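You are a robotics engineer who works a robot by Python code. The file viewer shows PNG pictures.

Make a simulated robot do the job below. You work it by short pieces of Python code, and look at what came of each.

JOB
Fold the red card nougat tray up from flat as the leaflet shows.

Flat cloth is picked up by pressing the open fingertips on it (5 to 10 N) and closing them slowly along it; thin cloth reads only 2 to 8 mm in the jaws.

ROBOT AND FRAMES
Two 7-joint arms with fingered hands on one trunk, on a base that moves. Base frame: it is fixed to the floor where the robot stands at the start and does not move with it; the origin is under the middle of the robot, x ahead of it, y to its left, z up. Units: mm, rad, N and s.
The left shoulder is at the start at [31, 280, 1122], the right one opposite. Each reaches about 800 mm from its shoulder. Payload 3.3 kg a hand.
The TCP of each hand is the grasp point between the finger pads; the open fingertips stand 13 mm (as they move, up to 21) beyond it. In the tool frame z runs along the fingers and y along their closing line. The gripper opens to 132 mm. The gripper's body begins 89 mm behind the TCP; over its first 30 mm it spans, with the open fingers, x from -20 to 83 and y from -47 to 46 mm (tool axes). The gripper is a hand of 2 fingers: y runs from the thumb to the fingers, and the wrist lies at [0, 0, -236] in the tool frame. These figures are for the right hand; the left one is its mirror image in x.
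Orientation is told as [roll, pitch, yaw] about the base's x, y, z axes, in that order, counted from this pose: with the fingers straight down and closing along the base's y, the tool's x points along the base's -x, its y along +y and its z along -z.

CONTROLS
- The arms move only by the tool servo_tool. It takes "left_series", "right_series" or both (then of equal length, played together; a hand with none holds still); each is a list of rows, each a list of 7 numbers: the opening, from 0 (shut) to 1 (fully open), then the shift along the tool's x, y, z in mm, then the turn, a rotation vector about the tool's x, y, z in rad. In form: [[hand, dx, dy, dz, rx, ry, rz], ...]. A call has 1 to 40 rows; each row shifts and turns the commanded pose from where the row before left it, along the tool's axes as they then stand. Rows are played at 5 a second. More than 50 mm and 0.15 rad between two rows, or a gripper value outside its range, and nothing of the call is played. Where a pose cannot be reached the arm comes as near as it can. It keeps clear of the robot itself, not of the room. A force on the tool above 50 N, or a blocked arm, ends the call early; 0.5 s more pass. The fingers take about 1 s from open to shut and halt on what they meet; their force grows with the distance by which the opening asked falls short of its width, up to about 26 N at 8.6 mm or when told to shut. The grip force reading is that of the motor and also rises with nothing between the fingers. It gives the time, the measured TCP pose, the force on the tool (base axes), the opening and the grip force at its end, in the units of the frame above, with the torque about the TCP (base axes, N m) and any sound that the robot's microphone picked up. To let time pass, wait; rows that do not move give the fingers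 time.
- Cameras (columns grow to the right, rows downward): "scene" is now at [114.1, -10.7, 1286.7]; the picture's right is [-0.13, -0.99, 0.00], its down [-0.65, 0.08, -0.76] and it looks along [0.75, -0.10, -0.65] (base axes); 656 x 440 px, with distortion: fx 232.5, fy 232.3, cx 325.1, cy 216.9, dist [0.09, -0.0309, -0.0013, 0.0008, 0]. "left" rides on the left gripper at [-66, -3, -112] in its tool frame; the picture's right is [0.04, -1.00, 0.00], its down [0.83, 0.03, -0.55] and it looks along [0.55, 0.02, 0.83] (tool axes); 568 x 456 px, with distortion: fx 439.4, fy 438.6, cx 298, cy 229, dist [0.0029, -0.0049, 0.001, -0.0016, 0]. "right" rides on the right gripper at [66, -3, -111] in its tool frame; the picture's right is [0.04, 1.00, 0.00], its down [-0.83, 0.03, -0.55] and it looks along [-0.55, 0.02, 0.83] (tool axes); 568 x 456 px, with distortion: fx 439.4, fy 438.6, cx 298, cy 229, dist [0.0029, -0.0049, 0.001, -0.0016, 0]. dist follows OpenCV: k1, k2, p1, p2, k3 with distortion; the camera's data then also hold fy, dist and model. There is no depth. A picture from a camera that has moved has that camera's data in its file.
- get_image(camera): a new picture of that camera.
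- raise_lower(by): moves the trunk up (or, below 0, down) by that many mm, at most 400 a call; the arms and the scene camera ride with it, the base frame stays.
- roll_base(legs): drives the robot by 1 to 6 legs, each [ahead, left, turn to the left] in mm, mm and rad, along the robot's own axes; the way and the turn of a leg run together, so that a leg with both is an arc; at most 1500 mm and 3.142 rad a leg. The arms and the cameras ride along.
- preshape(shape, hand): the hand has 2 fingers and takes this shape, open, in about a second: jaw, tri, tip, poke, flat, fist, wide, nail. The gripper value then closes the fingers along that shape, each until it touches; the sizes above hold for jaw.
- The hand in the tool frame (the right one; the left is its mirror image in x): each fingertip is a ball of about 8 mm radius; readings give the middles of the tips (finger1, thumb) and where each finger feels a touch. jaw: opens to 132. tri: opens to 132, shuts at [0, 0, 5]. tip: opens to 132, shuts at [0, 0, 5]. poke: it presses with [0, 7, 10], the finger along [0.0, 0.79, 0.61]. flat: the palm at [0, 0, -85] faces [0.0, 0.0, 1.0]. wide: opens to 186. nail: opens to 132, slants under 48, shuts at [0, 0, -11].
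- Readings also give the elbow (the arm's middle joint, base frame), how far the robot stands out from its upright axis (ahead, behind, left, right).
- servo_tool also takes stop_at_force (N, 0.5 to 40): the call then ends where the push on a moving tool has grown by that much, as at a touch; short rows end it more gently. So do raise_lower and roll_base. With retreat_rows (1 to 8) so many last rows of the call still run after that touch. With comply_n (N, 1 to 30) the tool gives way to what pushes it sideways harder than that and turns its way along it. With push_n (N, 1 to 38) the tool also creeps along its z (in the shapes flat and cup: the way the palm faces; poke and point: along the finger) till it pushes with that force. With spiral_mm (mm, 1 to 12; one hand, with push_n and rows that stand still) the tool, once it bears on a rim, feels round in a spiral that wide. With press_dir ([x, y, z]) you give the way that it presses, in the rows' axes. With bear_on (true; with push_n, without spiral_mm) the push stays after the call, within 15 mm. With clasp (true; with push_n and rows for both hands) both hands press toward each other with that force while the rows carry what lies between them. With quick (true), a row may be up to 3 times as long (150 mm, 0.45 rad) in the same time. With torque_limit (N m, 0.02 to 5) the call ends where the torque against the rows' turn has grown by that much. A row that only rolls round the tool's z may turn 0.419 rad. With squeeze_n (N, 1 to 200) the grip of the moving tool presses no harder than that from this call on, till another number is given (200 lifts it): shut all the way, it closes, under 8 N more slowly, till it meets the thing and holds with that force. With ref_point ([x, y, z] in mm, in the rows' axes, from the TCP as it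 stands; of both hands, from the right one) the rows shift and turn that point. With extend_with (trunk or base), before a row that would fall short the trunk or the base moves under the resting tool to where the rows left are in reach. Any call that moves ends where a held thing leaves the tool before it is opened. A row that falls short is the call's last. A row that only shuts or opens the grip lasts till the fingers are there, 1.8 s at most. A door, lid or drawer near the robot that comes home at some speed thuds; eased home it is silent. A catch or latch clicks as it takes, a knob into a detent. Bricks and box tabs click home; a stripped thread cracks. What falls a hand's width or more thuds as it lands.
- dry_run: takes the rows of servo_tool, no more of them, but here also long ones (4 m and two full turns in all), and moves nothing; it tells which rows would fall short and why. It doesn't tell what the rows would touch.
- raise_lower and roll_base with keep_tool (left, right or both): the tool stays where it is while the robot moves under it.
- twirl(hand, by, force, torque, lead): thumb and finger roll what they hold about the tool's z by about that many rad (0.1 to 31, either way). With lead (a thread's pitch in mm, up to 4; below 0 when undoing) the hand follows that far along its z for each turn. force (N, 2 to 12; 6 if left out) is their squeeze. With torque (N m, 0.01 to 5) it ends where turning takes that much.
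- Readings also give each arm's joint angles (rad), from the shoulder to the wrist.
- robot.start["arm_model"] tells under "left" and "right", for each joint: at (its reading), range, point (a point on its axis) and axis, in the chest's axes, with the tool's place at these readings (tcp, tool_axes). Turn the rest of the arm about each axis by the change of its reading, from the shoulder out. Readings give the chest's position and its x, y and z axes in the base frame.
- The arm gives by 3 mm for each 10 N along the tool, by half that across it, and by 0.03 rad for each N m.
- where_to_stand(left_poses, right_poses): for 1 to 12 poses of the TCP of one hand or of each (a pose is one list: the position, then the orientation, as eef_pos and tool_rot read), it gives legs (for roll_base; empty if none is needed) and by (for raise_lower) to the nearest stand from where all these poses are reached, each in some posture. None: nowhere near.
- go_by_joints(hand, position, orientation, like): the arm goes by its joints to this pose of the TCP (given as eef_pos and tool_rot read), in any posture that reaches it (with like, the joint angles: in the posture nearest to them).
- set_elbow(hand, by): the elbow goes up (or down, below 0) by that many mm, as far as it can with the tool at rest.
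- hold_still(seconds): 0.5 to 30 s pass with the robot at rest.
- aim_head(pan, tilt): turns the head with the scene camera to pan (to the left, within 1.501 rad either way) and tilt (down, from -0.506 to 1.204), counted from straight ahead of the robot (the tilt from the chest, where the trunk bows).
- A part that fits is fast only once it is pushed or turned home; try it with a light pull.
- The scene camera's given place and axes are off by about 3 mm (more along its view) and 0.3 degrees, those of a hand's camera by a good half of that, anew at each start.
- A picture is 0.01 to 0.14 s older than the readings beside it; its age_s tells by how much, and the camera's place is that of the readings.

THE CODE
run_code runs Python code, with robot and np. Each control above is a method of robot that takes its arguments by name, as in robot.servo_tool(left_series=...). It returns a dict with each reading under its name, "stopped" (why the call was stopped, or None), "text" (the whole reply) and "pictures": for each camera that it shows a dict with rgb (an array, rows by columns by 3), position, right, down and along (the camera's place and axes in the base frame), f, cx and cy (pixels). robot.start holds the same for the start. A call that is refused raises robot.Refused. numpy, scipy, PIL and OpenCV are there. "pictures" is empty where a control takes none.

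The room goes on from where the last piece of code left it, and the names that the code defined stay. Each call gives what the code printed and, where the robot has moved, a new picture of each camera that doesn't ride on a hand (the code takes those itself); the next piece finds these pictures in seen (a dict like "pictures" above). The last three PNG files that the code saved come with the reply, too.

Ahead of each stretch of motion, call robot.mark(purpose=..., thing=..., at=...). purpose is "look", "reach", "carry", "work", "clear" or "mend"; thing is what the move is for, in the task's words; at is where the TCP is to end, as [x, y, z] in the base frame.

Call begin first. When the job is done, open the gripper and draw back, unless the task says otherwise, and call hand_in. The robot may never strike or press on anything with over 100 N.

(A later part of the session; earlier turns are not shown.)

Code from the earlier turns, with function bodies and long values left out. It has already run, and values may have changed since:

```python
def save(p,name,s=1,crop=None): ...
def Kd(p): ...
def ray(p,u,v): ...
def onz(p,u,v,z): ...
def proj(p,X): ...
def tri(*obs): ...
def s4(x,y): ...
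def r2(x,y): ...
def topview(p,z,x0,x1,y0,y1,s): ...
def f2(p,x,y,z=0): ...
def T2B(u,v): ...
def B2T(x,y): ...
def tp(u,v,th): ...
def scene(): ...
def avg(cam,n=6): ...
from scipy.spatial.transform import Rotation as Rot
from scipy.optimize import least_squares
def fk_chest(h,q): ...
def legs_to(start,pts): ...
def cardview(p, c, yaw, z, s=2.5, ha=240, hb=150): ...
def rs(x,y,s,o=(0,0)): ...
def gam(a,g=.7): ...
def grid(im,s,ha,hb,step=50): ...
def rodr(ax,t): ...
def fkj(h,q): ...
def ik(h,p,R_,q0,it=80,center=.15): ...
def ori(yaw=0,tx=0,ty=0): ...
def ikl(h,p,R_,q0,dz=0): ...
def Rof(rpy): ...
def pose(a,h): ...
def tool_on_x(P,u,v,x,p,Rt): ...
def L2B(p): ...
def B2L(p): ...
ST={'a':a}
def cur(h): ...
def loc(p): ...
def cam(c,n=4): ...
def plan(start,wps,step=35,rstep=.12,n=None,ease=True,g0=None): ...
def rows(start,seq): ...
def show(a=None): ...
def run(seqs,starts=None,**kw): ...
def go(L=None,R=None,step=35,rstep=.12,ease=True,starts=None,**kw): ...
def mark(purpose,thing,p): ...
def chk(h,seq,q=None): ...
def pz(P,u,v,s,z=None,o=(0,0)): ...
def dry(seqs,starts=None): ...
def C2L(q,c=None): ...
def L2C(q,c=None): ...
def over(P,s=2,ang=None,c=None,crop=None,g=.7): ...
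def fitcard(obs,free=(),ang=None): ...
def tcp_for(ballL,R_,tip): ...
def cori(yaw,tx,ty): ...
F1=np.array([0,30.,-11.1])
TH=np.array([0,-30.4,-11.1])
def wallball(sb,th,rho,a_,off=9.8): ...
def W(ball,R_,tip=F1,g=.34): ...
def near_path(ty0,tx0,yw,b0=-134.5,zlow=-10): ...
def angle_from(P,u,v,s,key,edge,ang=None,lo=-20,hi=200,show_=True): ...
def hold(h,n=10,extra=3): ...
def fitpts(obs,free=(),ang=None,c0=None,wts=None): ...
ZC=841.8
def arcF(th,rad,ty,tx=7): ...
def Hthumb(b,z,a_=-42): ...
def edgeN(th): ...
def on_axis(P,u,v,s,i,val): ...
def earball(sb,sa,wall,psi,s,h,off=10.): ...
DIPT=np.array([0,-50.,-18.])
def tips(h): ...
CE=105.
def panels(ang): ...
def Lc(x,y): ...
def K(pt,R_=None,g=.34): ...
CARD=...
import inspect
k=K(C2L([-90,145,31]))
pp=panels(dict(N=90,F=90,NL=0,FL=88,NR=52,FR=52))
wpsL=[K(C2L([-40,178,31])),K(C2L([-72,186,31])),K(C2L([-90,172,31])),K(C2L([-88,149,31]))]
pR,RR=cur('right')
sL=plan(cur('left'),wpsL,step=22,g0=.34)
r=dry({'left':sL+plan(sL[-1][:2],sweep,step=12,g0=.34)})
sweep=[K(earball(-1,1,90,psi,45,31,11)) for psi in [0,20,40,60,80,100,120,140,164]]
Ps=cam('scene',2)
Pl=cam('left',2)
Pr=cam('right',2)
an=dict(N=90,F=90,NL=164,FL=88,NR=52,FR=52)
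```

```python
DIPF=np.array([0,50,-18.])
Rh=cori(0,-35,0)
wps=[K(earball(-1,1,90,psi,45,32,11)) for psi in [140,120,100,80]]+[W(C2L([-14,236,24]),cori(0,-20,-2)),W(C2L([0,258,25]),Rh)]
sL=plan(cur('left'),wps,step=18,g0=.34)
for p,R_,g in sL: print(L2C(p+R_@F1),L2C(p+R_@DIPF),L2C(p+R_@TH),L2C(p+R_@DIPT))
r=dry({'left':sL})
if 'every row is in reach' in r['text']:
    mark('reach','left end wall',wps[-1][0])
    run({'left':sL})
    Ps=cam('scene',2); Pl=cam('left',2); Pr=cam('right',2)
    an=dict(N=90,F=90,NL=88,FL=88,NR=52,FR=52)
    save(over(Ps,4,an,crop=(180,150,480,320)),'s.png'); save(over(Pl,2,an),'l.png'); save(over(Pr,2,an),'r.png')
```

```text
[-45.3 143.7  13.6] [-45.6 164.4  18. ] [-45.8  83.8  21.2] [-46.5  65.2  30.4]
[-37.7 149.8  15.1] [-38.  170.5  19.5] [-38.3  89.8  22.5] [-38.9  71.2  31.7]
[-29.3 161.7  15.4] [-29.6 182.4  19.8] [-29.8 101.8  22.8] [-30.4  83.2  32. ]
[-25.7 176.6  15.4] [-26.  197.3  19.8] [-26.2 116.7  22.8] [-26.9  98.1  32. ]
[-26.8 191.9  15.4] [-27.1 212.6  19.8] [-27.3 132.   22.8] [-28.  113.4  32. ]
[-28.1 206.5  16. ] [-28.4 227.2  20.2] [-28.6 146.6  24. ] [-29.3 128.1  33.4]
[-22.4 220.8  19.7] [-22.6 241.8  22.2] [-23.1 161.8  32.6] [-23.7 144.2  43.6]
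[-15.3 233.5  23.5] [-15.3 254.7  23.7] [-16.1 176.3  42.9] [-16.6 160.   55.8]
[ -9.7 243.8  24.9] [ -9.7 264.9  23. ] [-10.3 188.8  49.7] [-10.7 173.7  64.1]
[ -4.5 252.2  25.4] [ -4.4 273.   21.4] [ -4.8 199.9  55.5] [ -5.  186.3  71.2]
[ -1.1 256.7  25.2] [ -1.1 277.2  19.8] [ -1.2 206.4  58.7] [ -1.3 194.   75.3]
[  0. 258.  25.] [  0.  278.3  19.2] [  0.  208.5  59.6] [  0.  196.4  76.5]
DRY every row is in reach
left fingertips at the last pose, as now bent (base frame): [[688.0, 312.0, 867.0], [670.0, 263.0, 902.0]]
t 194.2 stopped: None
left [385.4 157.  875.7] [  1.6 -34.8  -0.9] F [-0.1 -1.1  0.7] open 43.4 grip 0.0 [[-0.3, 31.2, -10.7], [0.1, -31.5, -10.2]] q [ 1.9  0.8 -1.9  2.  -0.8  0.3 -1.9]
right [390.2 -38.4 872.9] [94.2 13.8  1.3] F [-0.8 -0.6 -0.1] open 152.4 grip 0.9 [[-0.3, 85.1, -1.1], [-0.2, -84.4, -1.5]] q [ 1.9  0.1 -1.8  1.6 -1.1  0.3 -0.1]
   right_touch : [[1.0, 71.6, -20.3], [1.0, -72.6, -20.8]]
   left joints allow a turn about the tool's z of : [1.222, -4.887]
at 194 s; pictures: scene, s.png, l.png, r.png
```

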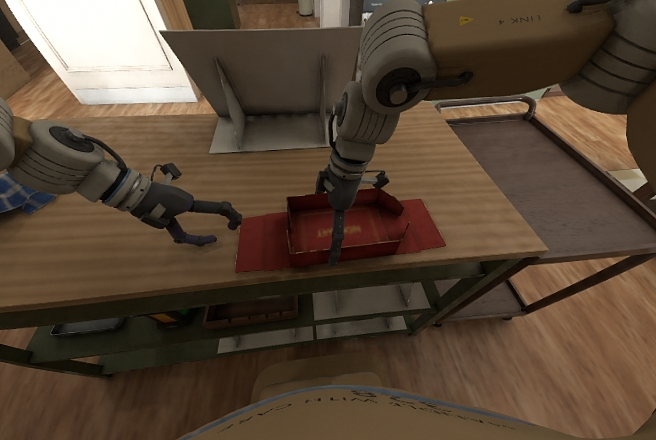

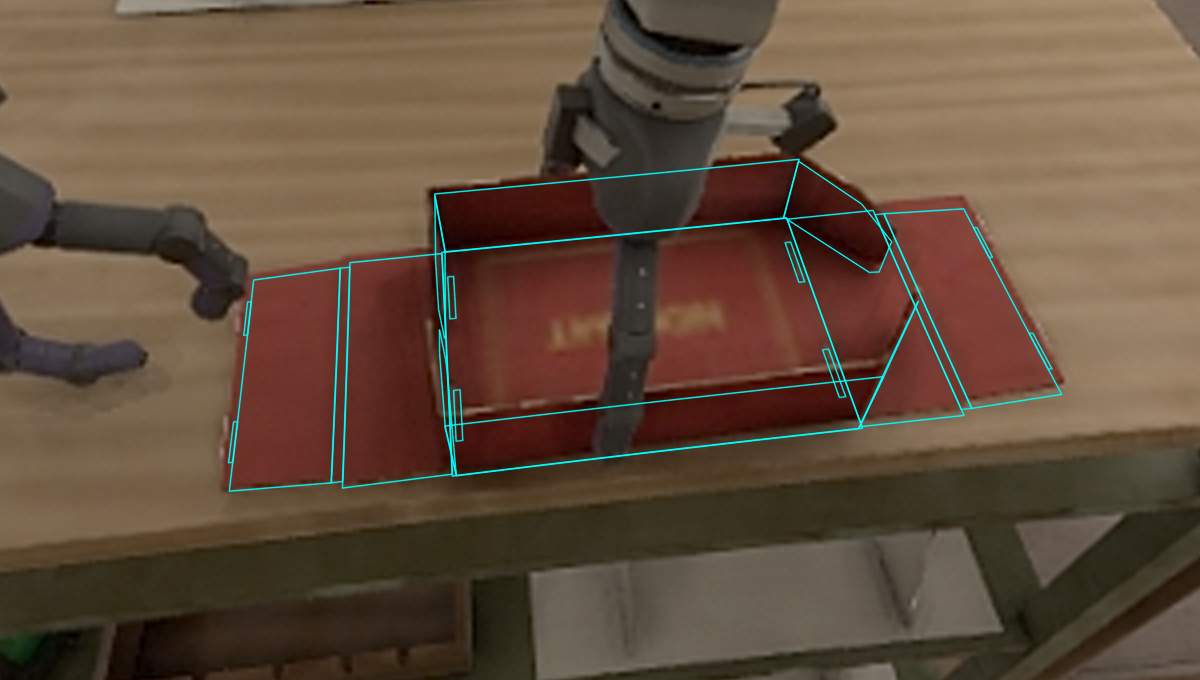

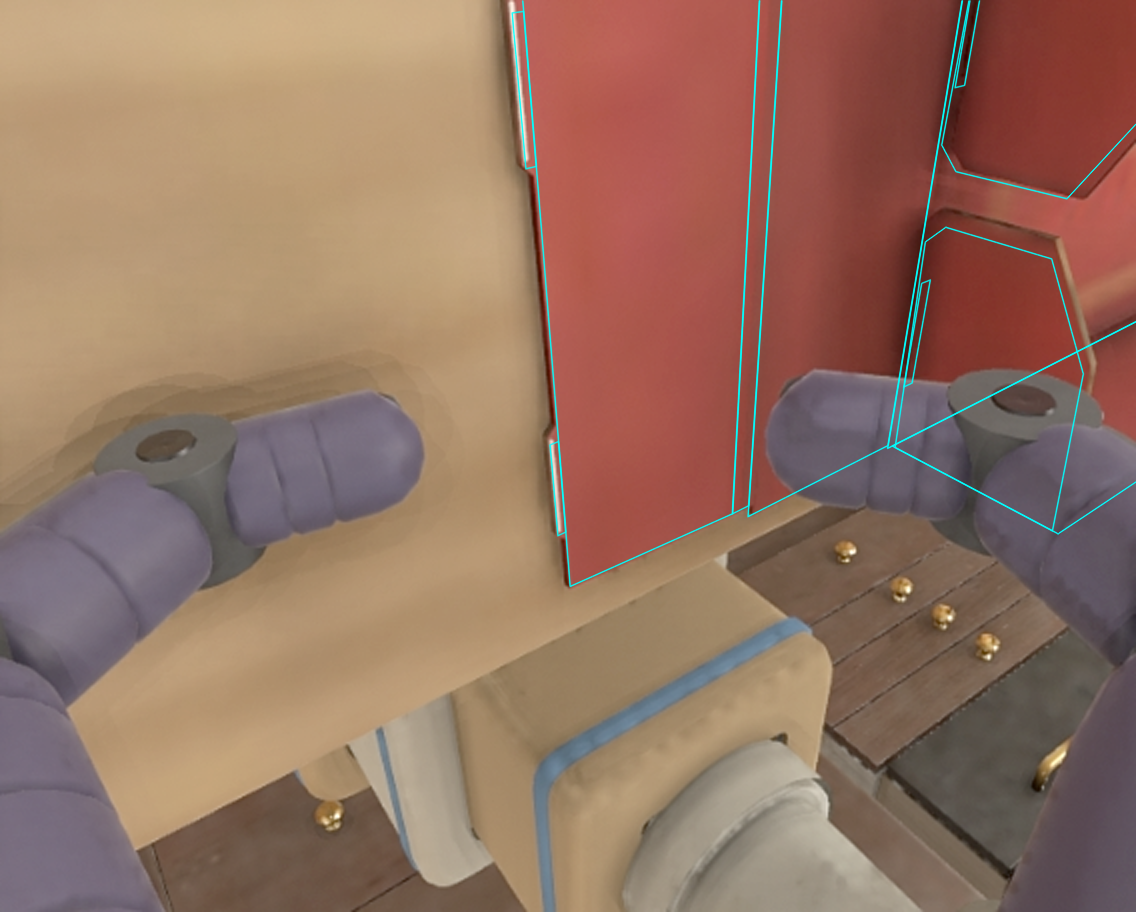

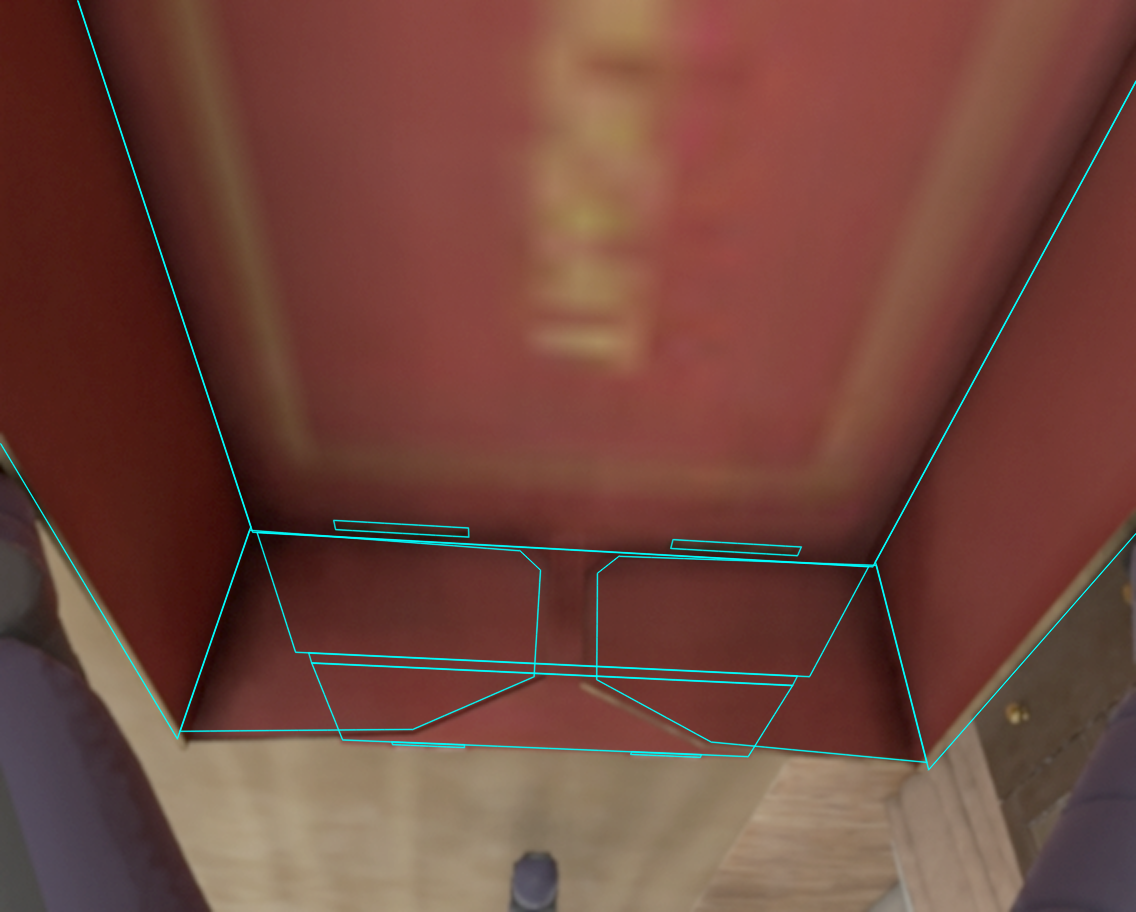

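```python
pR,RR=cur('right')
mark('work','tray long walls',pR)
run({'right':[(pR,RR,.77),(pR,RR,.77)]},squeeze_n=4)
Ps=cam('scene',2); Pl=cam('left',2); Pr=cam('right',2)
an=dict(N=92,F=92,NL=88,FL=88,NR=52,FR=52)
save(over(Ps,4,an,crop=(180,150,480,320)),'s.png'); save(over(Pl,2,an),'l.png'); save(over(Pr,2,an),'r.png')
```

```text
t 194.8 stopped: None
left [385.3 157.1 875.8] [  1.6 -34.8  -0.9] F [-0.4  0.6 -0.5] open 43.4 grip 0.0 [[-0.3, 31.2, -10.7], [0.1, -31.5, -10.2]] q [ 1.9  0.8 -1.9  2.  -0.8  0.3 -1.9]
right [390.2 -38.5 873.3] [94.2 13.8  1.3] F [-0.2 -1.1  1.6] open 152.4 grip 3.8 [[0.0, 82.3, 0.0], [-0.3, -81.4, 0.3]] q [ 1.9  0.1 -1.8  1.6 -1.1  0.3 -0.1]
   left_mean force : [-0.27, -0.13, -0.32]
   right_mean force : [0.14, -0.36, 1.67]
   right_touch : [[0.6, 70.9, -20.0], [1.6, -71.0, -19.5]]
   right joints allow a turn about the tool's z of : [3.142, -3.316]
at 195 s; pictures: scene, s.png, l.png, r.png
```

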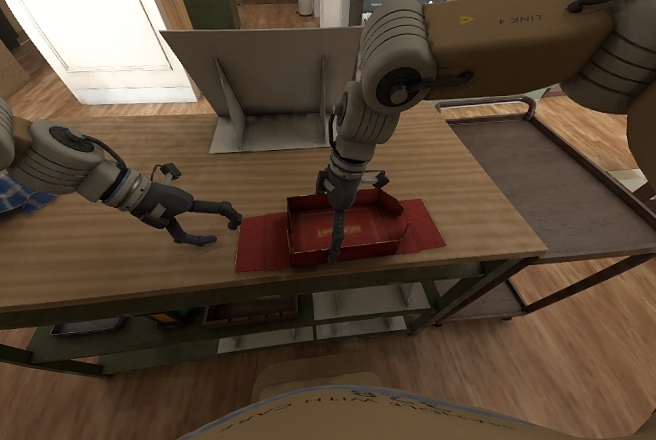

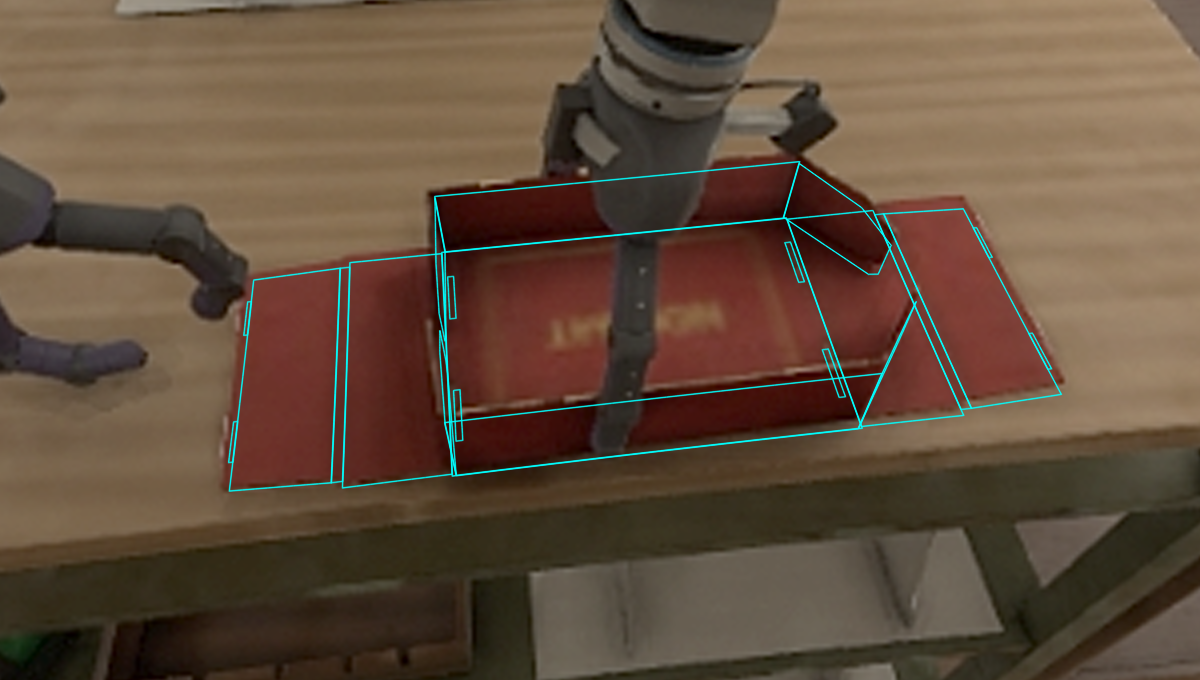

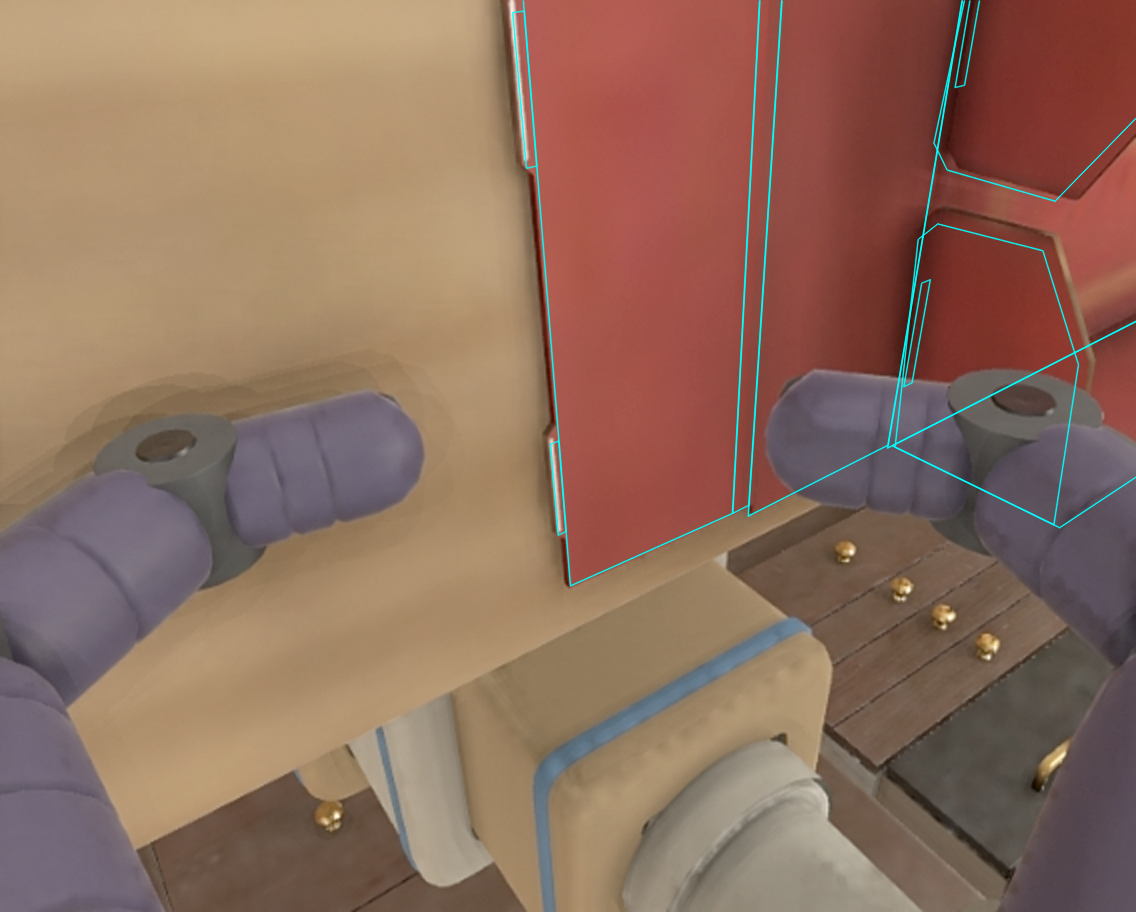

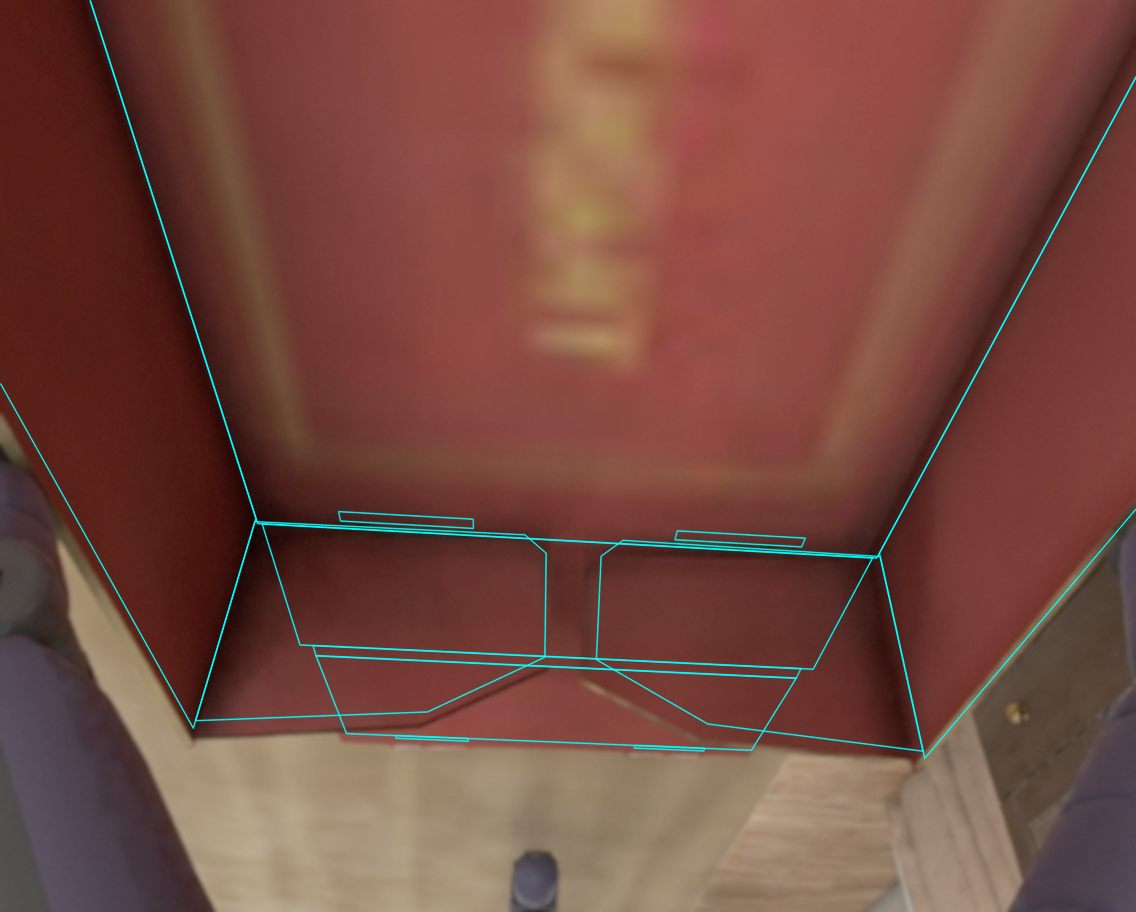

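```python
pR,RR=cur('right')
GP=np.array([1,0,-20.])   # grip point in the tool
g0=pR+RR@GP
print('grip point',L2C(g0))
eb=C2L([1,0,0])-C2L([0,0,0]); ea=C2L([0,1,0])-C2L([0,0,0]); ez=np.array([0,0,1.])
def RW(d,tilt,g=.77):
    R_=Rot.from_rotvec(eb*np.radians(tilt)).as_matrix()@RR
    return (tcp_for(g0+d[0]*eb+d[1]*ea+d[2]*ez,R_,GP),R_,g)
wps=[RW([1,2,9],1.5),RW([8,14,18],3.5),RW([18,32,21],4.5)]
sR=plan(cur('right'),wps,step=7,g0=.77)
r=dry({'right':sR+plan(sR[-1][:2],[RW([18,32,0],10)],step=7,g0=.77)})
if 'every row is in reach' in r['text']:
    mark('carry','nougat tray',wps[-1][0])
    run({'right':sR})
    CARD0=dict(CARD)
    q=C2L([18,32,0]); CARD=dict(x=q[0],y=q[1],yaw=CARD0['yaw']); print(CARD)
    Ps=cam('scene',2); Pl=cam('left',2); Pr=cam('right',2)
    an=dict(N=92,F=92,NL=88,FL=88,NR=52,FR=52)
    save(over(Ps,4,an,crop=(160,130,480,320)),'s.png'); save(over(Pl,2,an),'l.png'); save(over(Pr,2,an),'r.png')
```

```text
grip point [ 0.5 24.  50.7]
DRY every row is in reach
right fingertips at the last pose, as now bent (base frame): [[561.0, 150.0, 874.0], [717.0, 100.0, 875.0]]
t 197.3 stopped: None
left [386.3 156.6 875.5] [  1.6 -34.8  -0.9] F [0.  0.4 0.1] open 43.4 grip 0.0 [[-0.3, 31.2, -10.7], [0.1, -31.5, -10.2]] q [ 1.9  0.8 -1.9  2.  -0.8  0.3 -1.9]
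right [407.7  -5.  894.2] [94.4 18.2  1.5] F [-0.1  0.8  0.5] open 142.9 grip 1.0 [[-0.3, 79.8, 2.0], [0.4, -79.8, 2.1]] q [ 1.9  0.1 -1.8  1.5 -1.1  0.4 -0.2]
   right_touch : [[1.0, 72.0, -8.0], [0.1, -70.1, -8.1]]
   right joints allow a turn about the tool's z of : [3.316, -3.316]
{'x': np.float64(407.98327851542336), 'y': np.float64(-35.71260082936834), 'yaw': np.float64(1.5209789655592658)}
at 197 s; pictures: scene, s.png, l.png, r.png
```

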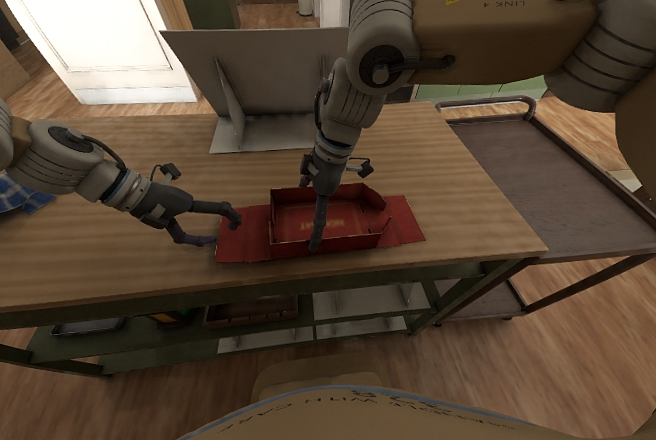

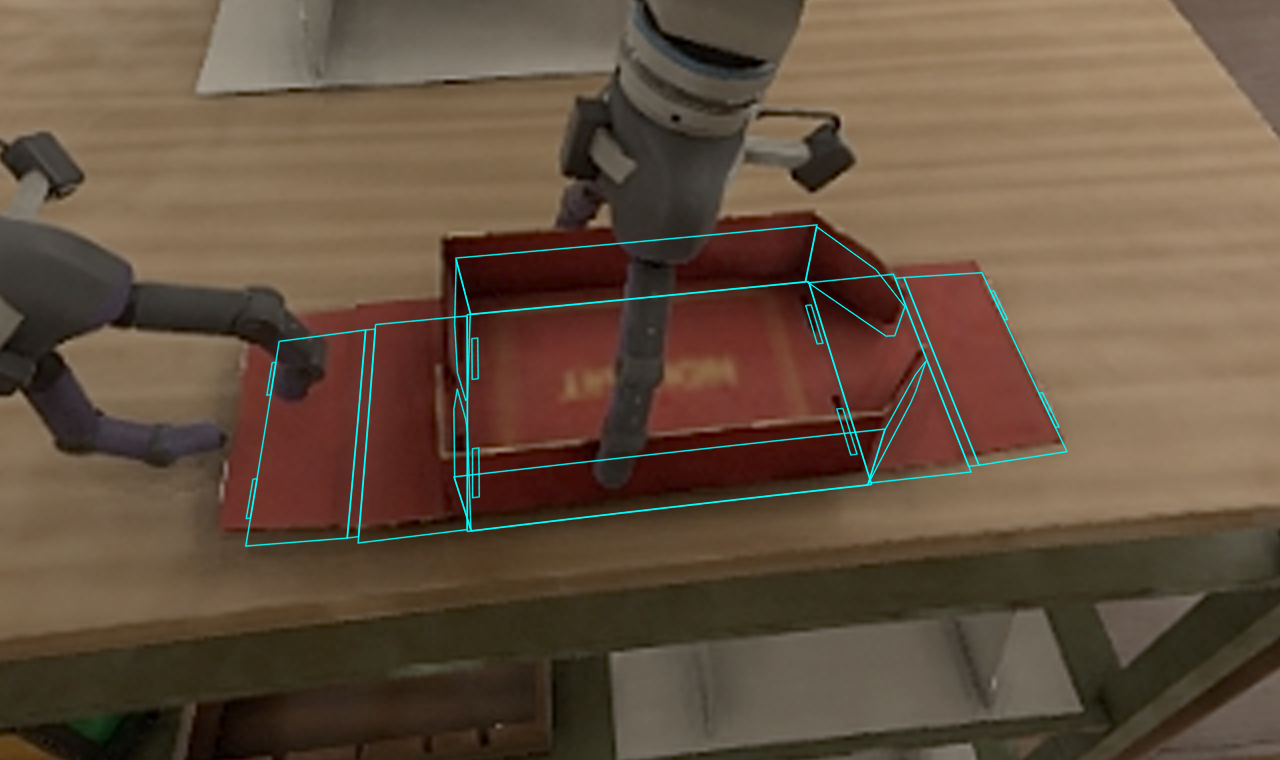

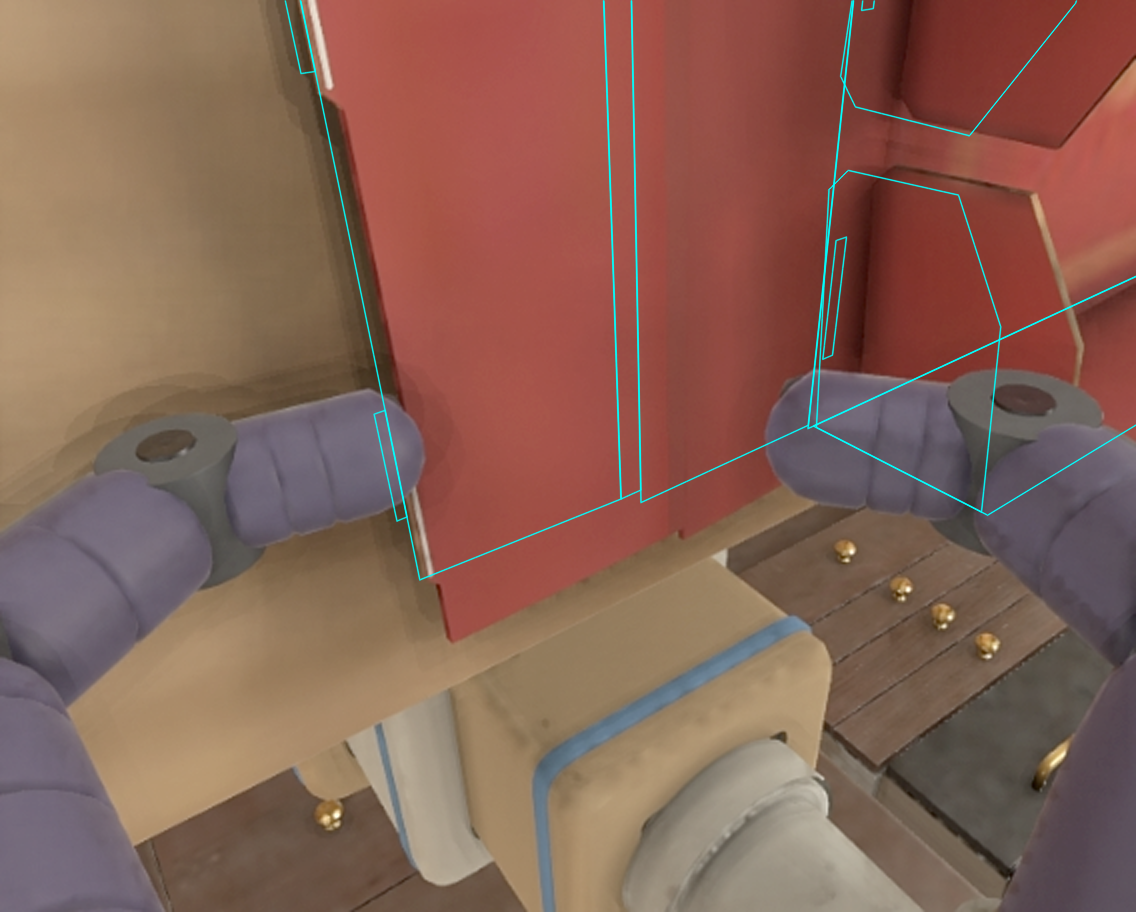

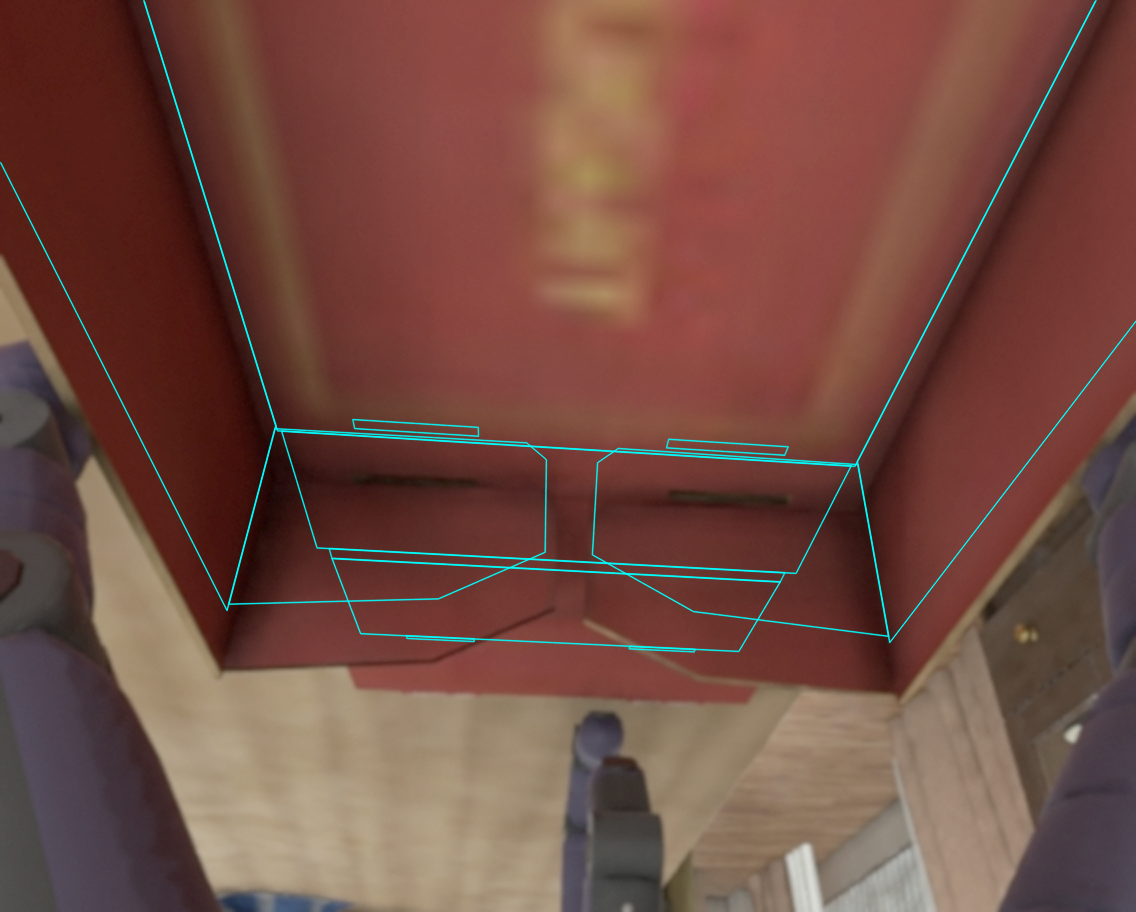

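```python
def C2Lt(q,x):
    "x: cx,cy,yaw,dz,pitch(+ left end up),roll"
    R_=Rot.from_euler('z',x[2],degrees=True).as_matrix()@Rot.from_euler('xy',[x[4],x[5]],degrees=True).as_matrix()
    return np.array(q,float)@R_.T+[x[0],x[1],ZC+x[3]]
def fit6(obs,x0,ang,free=()):
    def f(x):
        pn=panels(dict(ang,**dict(zip(free,x[6:]))));out=[]
        for P,u,v,s,pt in obs:
            X=C2Lt(pn[pt[0]][pt[1]] if isinstance(pt[0],str) else pt,x)
            out.append((proj(P,X)[0]-rs(u,v,s))*np.linalg.norm(X-P['position'])/P['f'])
        return np.concatenate(out+[.01*(x[:5]-x0[:5]),[.5*x[5]]])
    r=least_squares(f,list(x0)+[ang.get(k,0) for k in free]);print('fit',r.x.round(1),'res',r.fun[:-6].round(1));return r.x
an=dict(N=92,F=92,NL=88,FL=88,NR=52,FR=52)
obs=[(Pl,451,640,2,('IL',3)),(Pl,682,537,2,('OL',3)),(Pr,220,672,2,('F',2)),(Pr,901,697,2,('N',2)),(Pr,356,688,2,('IL',2)),(Pr,749,702,2,('IL',3)),
     (Pr,354,481,2,[53.5,100.6,0]),(Pr,790,500,2,[-53.5,100.6,0])]
x=fit6(obs,np.array([CARD['x'],CARD['y'],CARD['yaw'],8,2,0]),an,('N','F'))
for q in ([0,212.5,0],[0,-212.5,0],[0,24,50.5]): print(L2C(C2Lt(q,x)))
print(tips('left'),tips('right'))
```

```text
fit [408.6 -33.    2.2   9.1   2.4  -0.3  93.1  93.4] res [ 0.5  0.5 -1.   1.3  0.   0.6 -0.   0.3  0.4  0.  -0.6 -0.3 -1.8 -1.2  0.7 -0.6]
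[ -1.8 215.   18. ]
[   3.1 -209.6    0.2]
[ 0.2 24.6 60.6]
[array([-16.2, 224.5,  24.7]), array([-16.7, 172.7,  60. ])] [array([-79.2,  27.9,  50.7]), array([80.3, 34.7, 50.1])]
at 197 s; pictures: none, as the robot has not moved
```

```python
CARD=dict(x=408.6,y=-33.5,yaw=2.0)
eb=C2L([1,0,0])-C2L([0,0,0]); ea=C2L([0,1,0])-C2L([0,0,0])
pR,RR=cur('right'); Rh=cori(0,-35,0)
sR=[(pR+ez*d,RR,.73) for d in (0,0,1.5,4,6.5,8)]
sL=plan(cur('left'),[W(C2L([-8,226,20]),Rh),W(C2L([0,226,17.5]),Rh)],n=6,g0=.34)
mark('carry','nougat tray',sR[-1][0])
run({'left':sL,'right':sR},squeeze_n=3)
print(tips('left'),tips('right'))
Ps=cam('scene',2); Pl=cam('left',2); Pr=cam('right',2)
save(over(Ps,4,an,crop=(160,130,480,320)),'s.png'); save(gam(Pl['rgb']),'l.png',2); save(gam(Pr['rgb']),'r.png',2)
```

```text
t 198.8 stopped: None
left [399.4 161.7 868.3] [  2.3 -35.   -1.1] F [-0.8  0.6  0.2] open 43.4 grip 0.0 [[-0.3, 31.2, -10.7], [0.1, -31.5, -10.2]] q [ 1.9  0.8 -2.   1.9 -0.8  0.4 -1.9]
right [406.5  -3.9 903.8] [94.4 18.2  1.4] F [ 0.1 -0.3 -0.9] open 141.8 grip 3.2 [[0.2, 78.7, 2.0], [-0.4, -79.4, 1.9]] q [ 1.9  0.1 -1.8  1.5 -1.1  0.4 -0.2]
   right_touch : [[0.7, 71.3, -6.8], [0.3, -71.1, -6.2]]
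   left joints allow a turn about the tool's z of : [1.222, -5.061]
   right joints allow a turn about the tool's z of : [3.316, -3.316]
[array([ -2. , 227.1,  17.4]), array([ -2.4, 175.4,  52.9])] [array([-79.7,  27.1,  60.1]), array([78.3, 33.6, 60.2])]
at 199 s; pictures: scene, s.png, l.png, r.png
```

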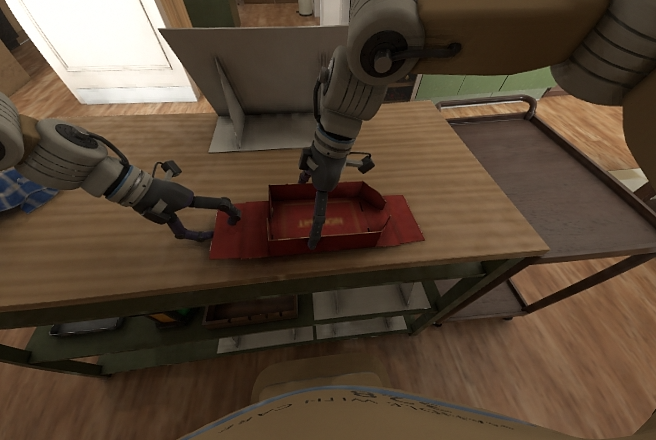

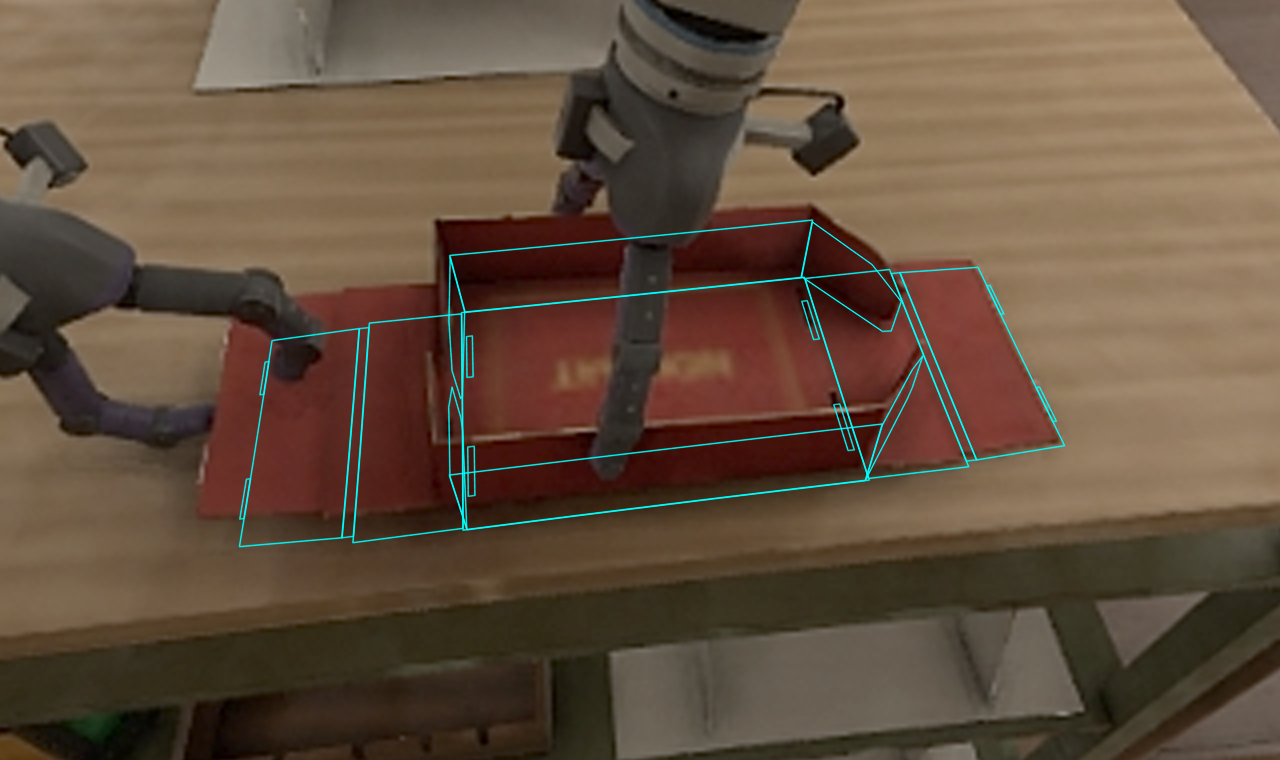

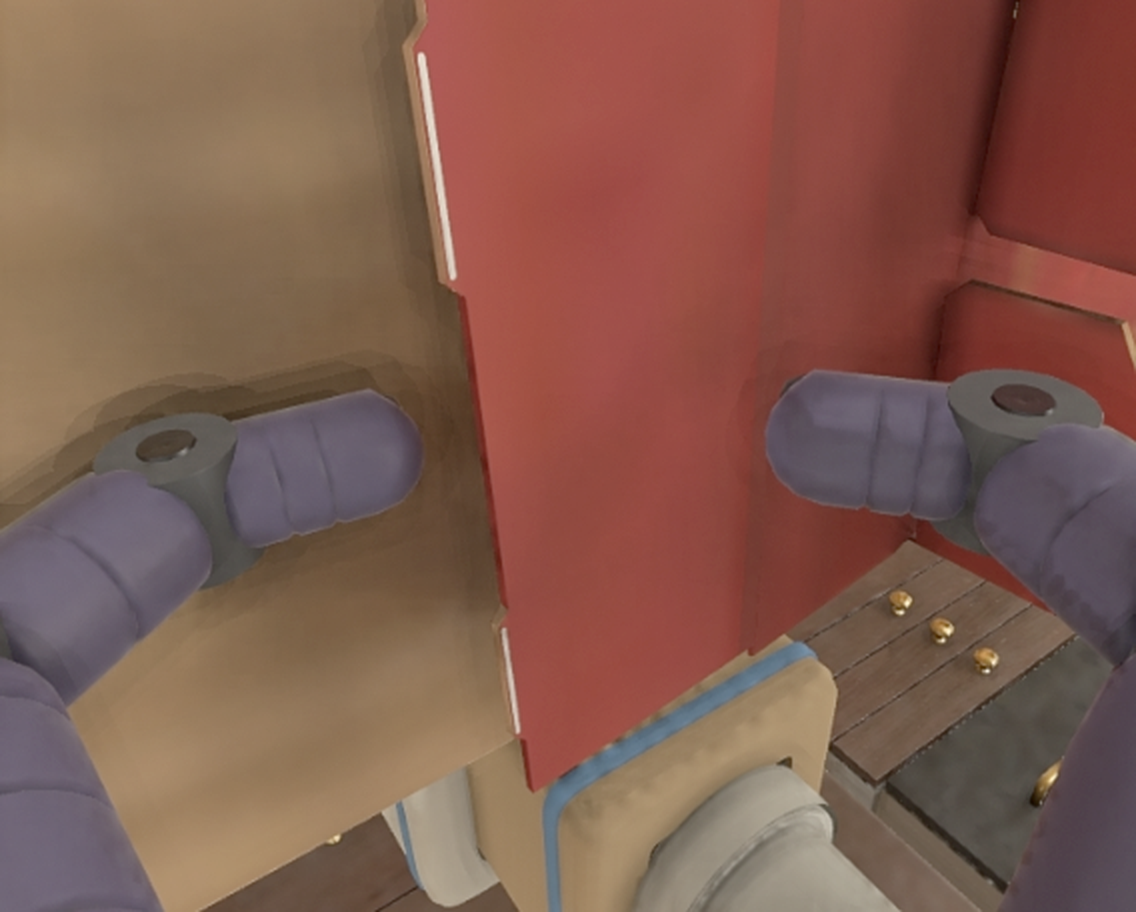

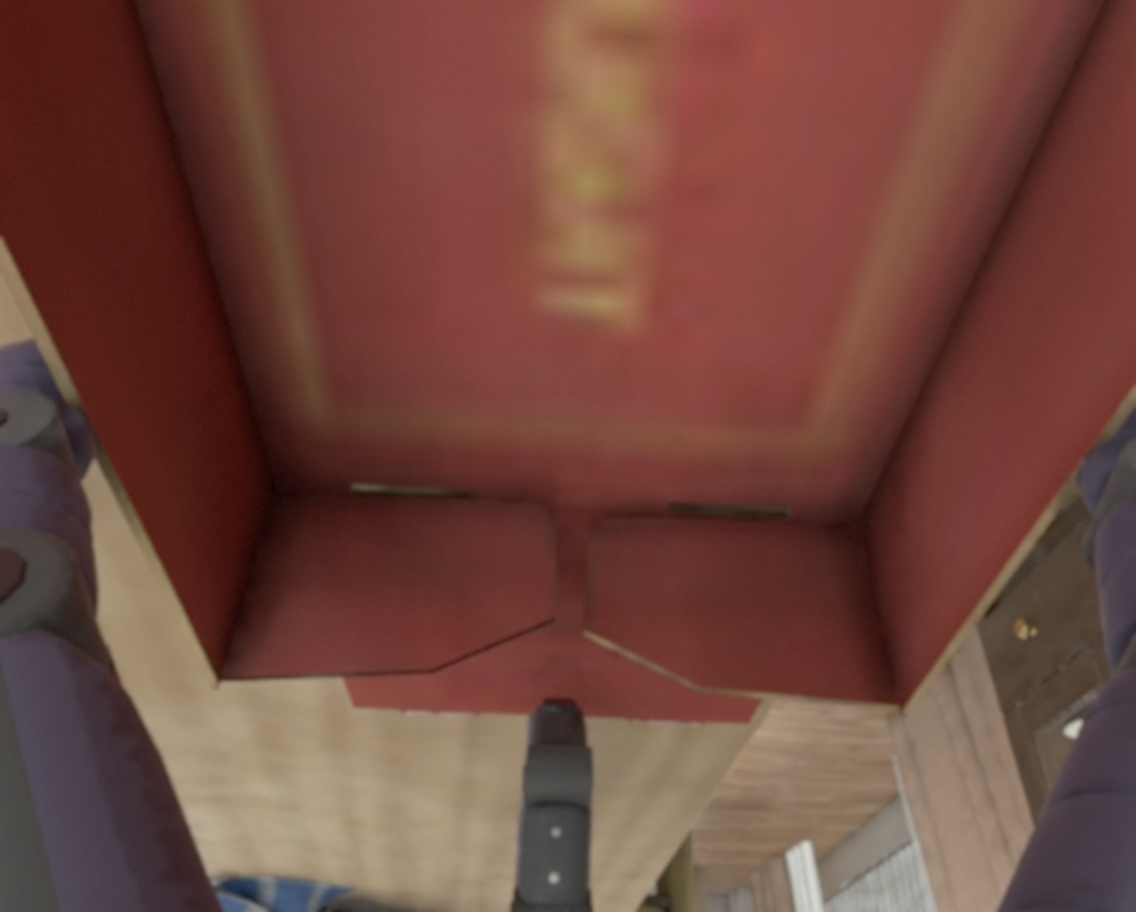

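```python
an=dict(N=93,F=93,NL=88,FL=88,NR=52,FR=52)
obs=[(Pl,536,788,2,('IL',3)),(Pl,754,654,2,('OL',3)),(Pr,217,684,2,('F',2)),(Pr,901,711,2,('N',2)),(Pr,354,706,2,('IL',2)),(Pr,752,723,2,('IL',3)),
     (Pr,351,488,2,[53.5,100.6,0]),(Pr,790,513,2,[-53.5,100.6,0]),(Pl,455,283,2,[27,214,0]),(Pl,420,48,2,[50,214,0])]
x=fit6(obs,np.array([CARD['x'],CARD['y'],CARD['yaw'],16,4,0]),an,('N','F'))
for q in ([0,212.5,0],[0,-212.5,0],[0,24,50.5]): print(L2C(C2Lt(q,x)))
```

```text
fit [408.3 -31.2   2.1  18.1   4.1   0.2  93.1  95.4] res [-0.   0.3 -0.9  1.2 -0.  -0.3 -0.1  0.7 -1.1 -0.7 -2.  -0.5 -2.4 -0.7  0.3 -0.6  0.3  0.9  0.7  2.9]
[ -0.4 214.3  33.1]
[  -0.1 -209.7    3. ]
[-0.1 22.7 70.2]
at 199 s; pictures: none, as the robot has not moved
```

```python
CARD=dict(x=408.3,y=-32.0,yaw=2.1)
eb=C2L([1,0,0])-C2L([0,0,0]); ea=C2L([0,1,0])-C2L([0,0,0]); Rh=cori(0,-35,0)
def flapball(sa,th,rho,off=9.8,b=0):
    t=np.radians(th);return C2L([b,sa*(CE+rho*np.cos(t)+off*np.sin(t)),rho*np.sin(t)-off*np.cos(t)])
pR,RR=cur('right')
wl=[W(C2L([0,212,17.3]),Rh),W(C2L([0,199,18.5]),Rh)]+[W(flapball(1,th,93),Rh) for th in (23,32,44,57)]
sL=plan(cur('left'),wl,n=16,g0=.34)
dz=[0,0,0,0,0,2,6,11,15.5,18.5,20,20.5,20.5,20.5,20.5,20.5]
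sR=[(pR-ez*d,RR,.73) for d in dz]
for (p,R_,g),d in zip(sL,dz): print(L2C(p+R_@F1),d)
r=dry({'left':sL,'right':sR})
if 'every row is in reach' in r['text']:
    mark('work','left end wall',wl[-1][0])
    run({'left':sL,'right':sR})
    print(tips('left'),tips('right'))
    an=dict(N=93,F=93,NL=88,FL=88,NR=52,FR=52,OL=57)
    Ps=cam('scene',2); Pl=cam('left',2); Pr=cam('right',2)
    save(over(Ps,4,an,crop=(160,130,480,320)),'s.png'); save(over(Pl,2,an),'l.png'); save(over(Pr,2,an),'r.png')
```

```text
[ -1.5 223.7  18.2] 0
[ -0.9 220.4  17.8] 0
[ -0.2 214.9  17.4] 0
[  0.  207.5  17.4] 0
[  0.  200.3  18.2] 0
[  0.  196.3  22.4] 2
[ -0.  193.4  29.7] 6
[  0.  191.   36.4] 11
[  0.  188.1  42.9] 15.5
[  0.  184.6  49.1] 18.5
[  0.  180.5  55.1] 20
[  0.  176.2  60.6] 20.5
[ -0.  171.4  65.8] 20.5
[ -0.  167.3  69.7] 20.5
[ -0.  164.7  71.9] 20.5
[ -0.  163.9  72.7] 20.5
DRY every row is in reach
left fingertips at the last pose, as now bent (base frame): [[685.0, 253.0, 913.0], [669.0, 205.0, 949.0]]
right fingertips at the last pose, as now bent (base frame): [[563.0, 148.0, 880.0], [714.0, 100.0, 880.0]]
t 202.3 stopped: None
left [404.  100.8 921.5] [  2.8 -34.9  -1.7] F [-0.3  1.1  0. ] open 42.9 grip 0.0 [[0.3, 29.5, -11.2], [0.1, -31.5, -10.2]] q [ 2.   0.7 -1.8  1.9 -0.8  0.4 -1.7]
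right [407.9  -4.2 883.2] [94.4 18.2  1.5] F [ 0.6 -0.7  4.1] open 142.5 grip 2.9 [[0.2, 78.7, 2.0], [0.5, -80.5, 2.6]] q [ 1.9  0.1 -1.8  1.5 -1.1  0.4 -0.2]
   left_touch : [[-0.4, 23.1, -10.1], None]
   right_touch : [[1.2, 69.8, -9.9], [0.2, -71.7, -9.5]]
   left joints allow a turn about the tool's z of : [1.396, -4.887]
   right joints allow a turn about the tool's z of : [3.316, -3.316]
[array([  0.2, 163.4,  72. ]), array([  0.5, 112.9, 106.1])] [array([-78.1,  25.4,  39.6]), array([81. , 31. , 38.6])]
at 202 s; pictures: scene, s.png, l.png, r.png
```

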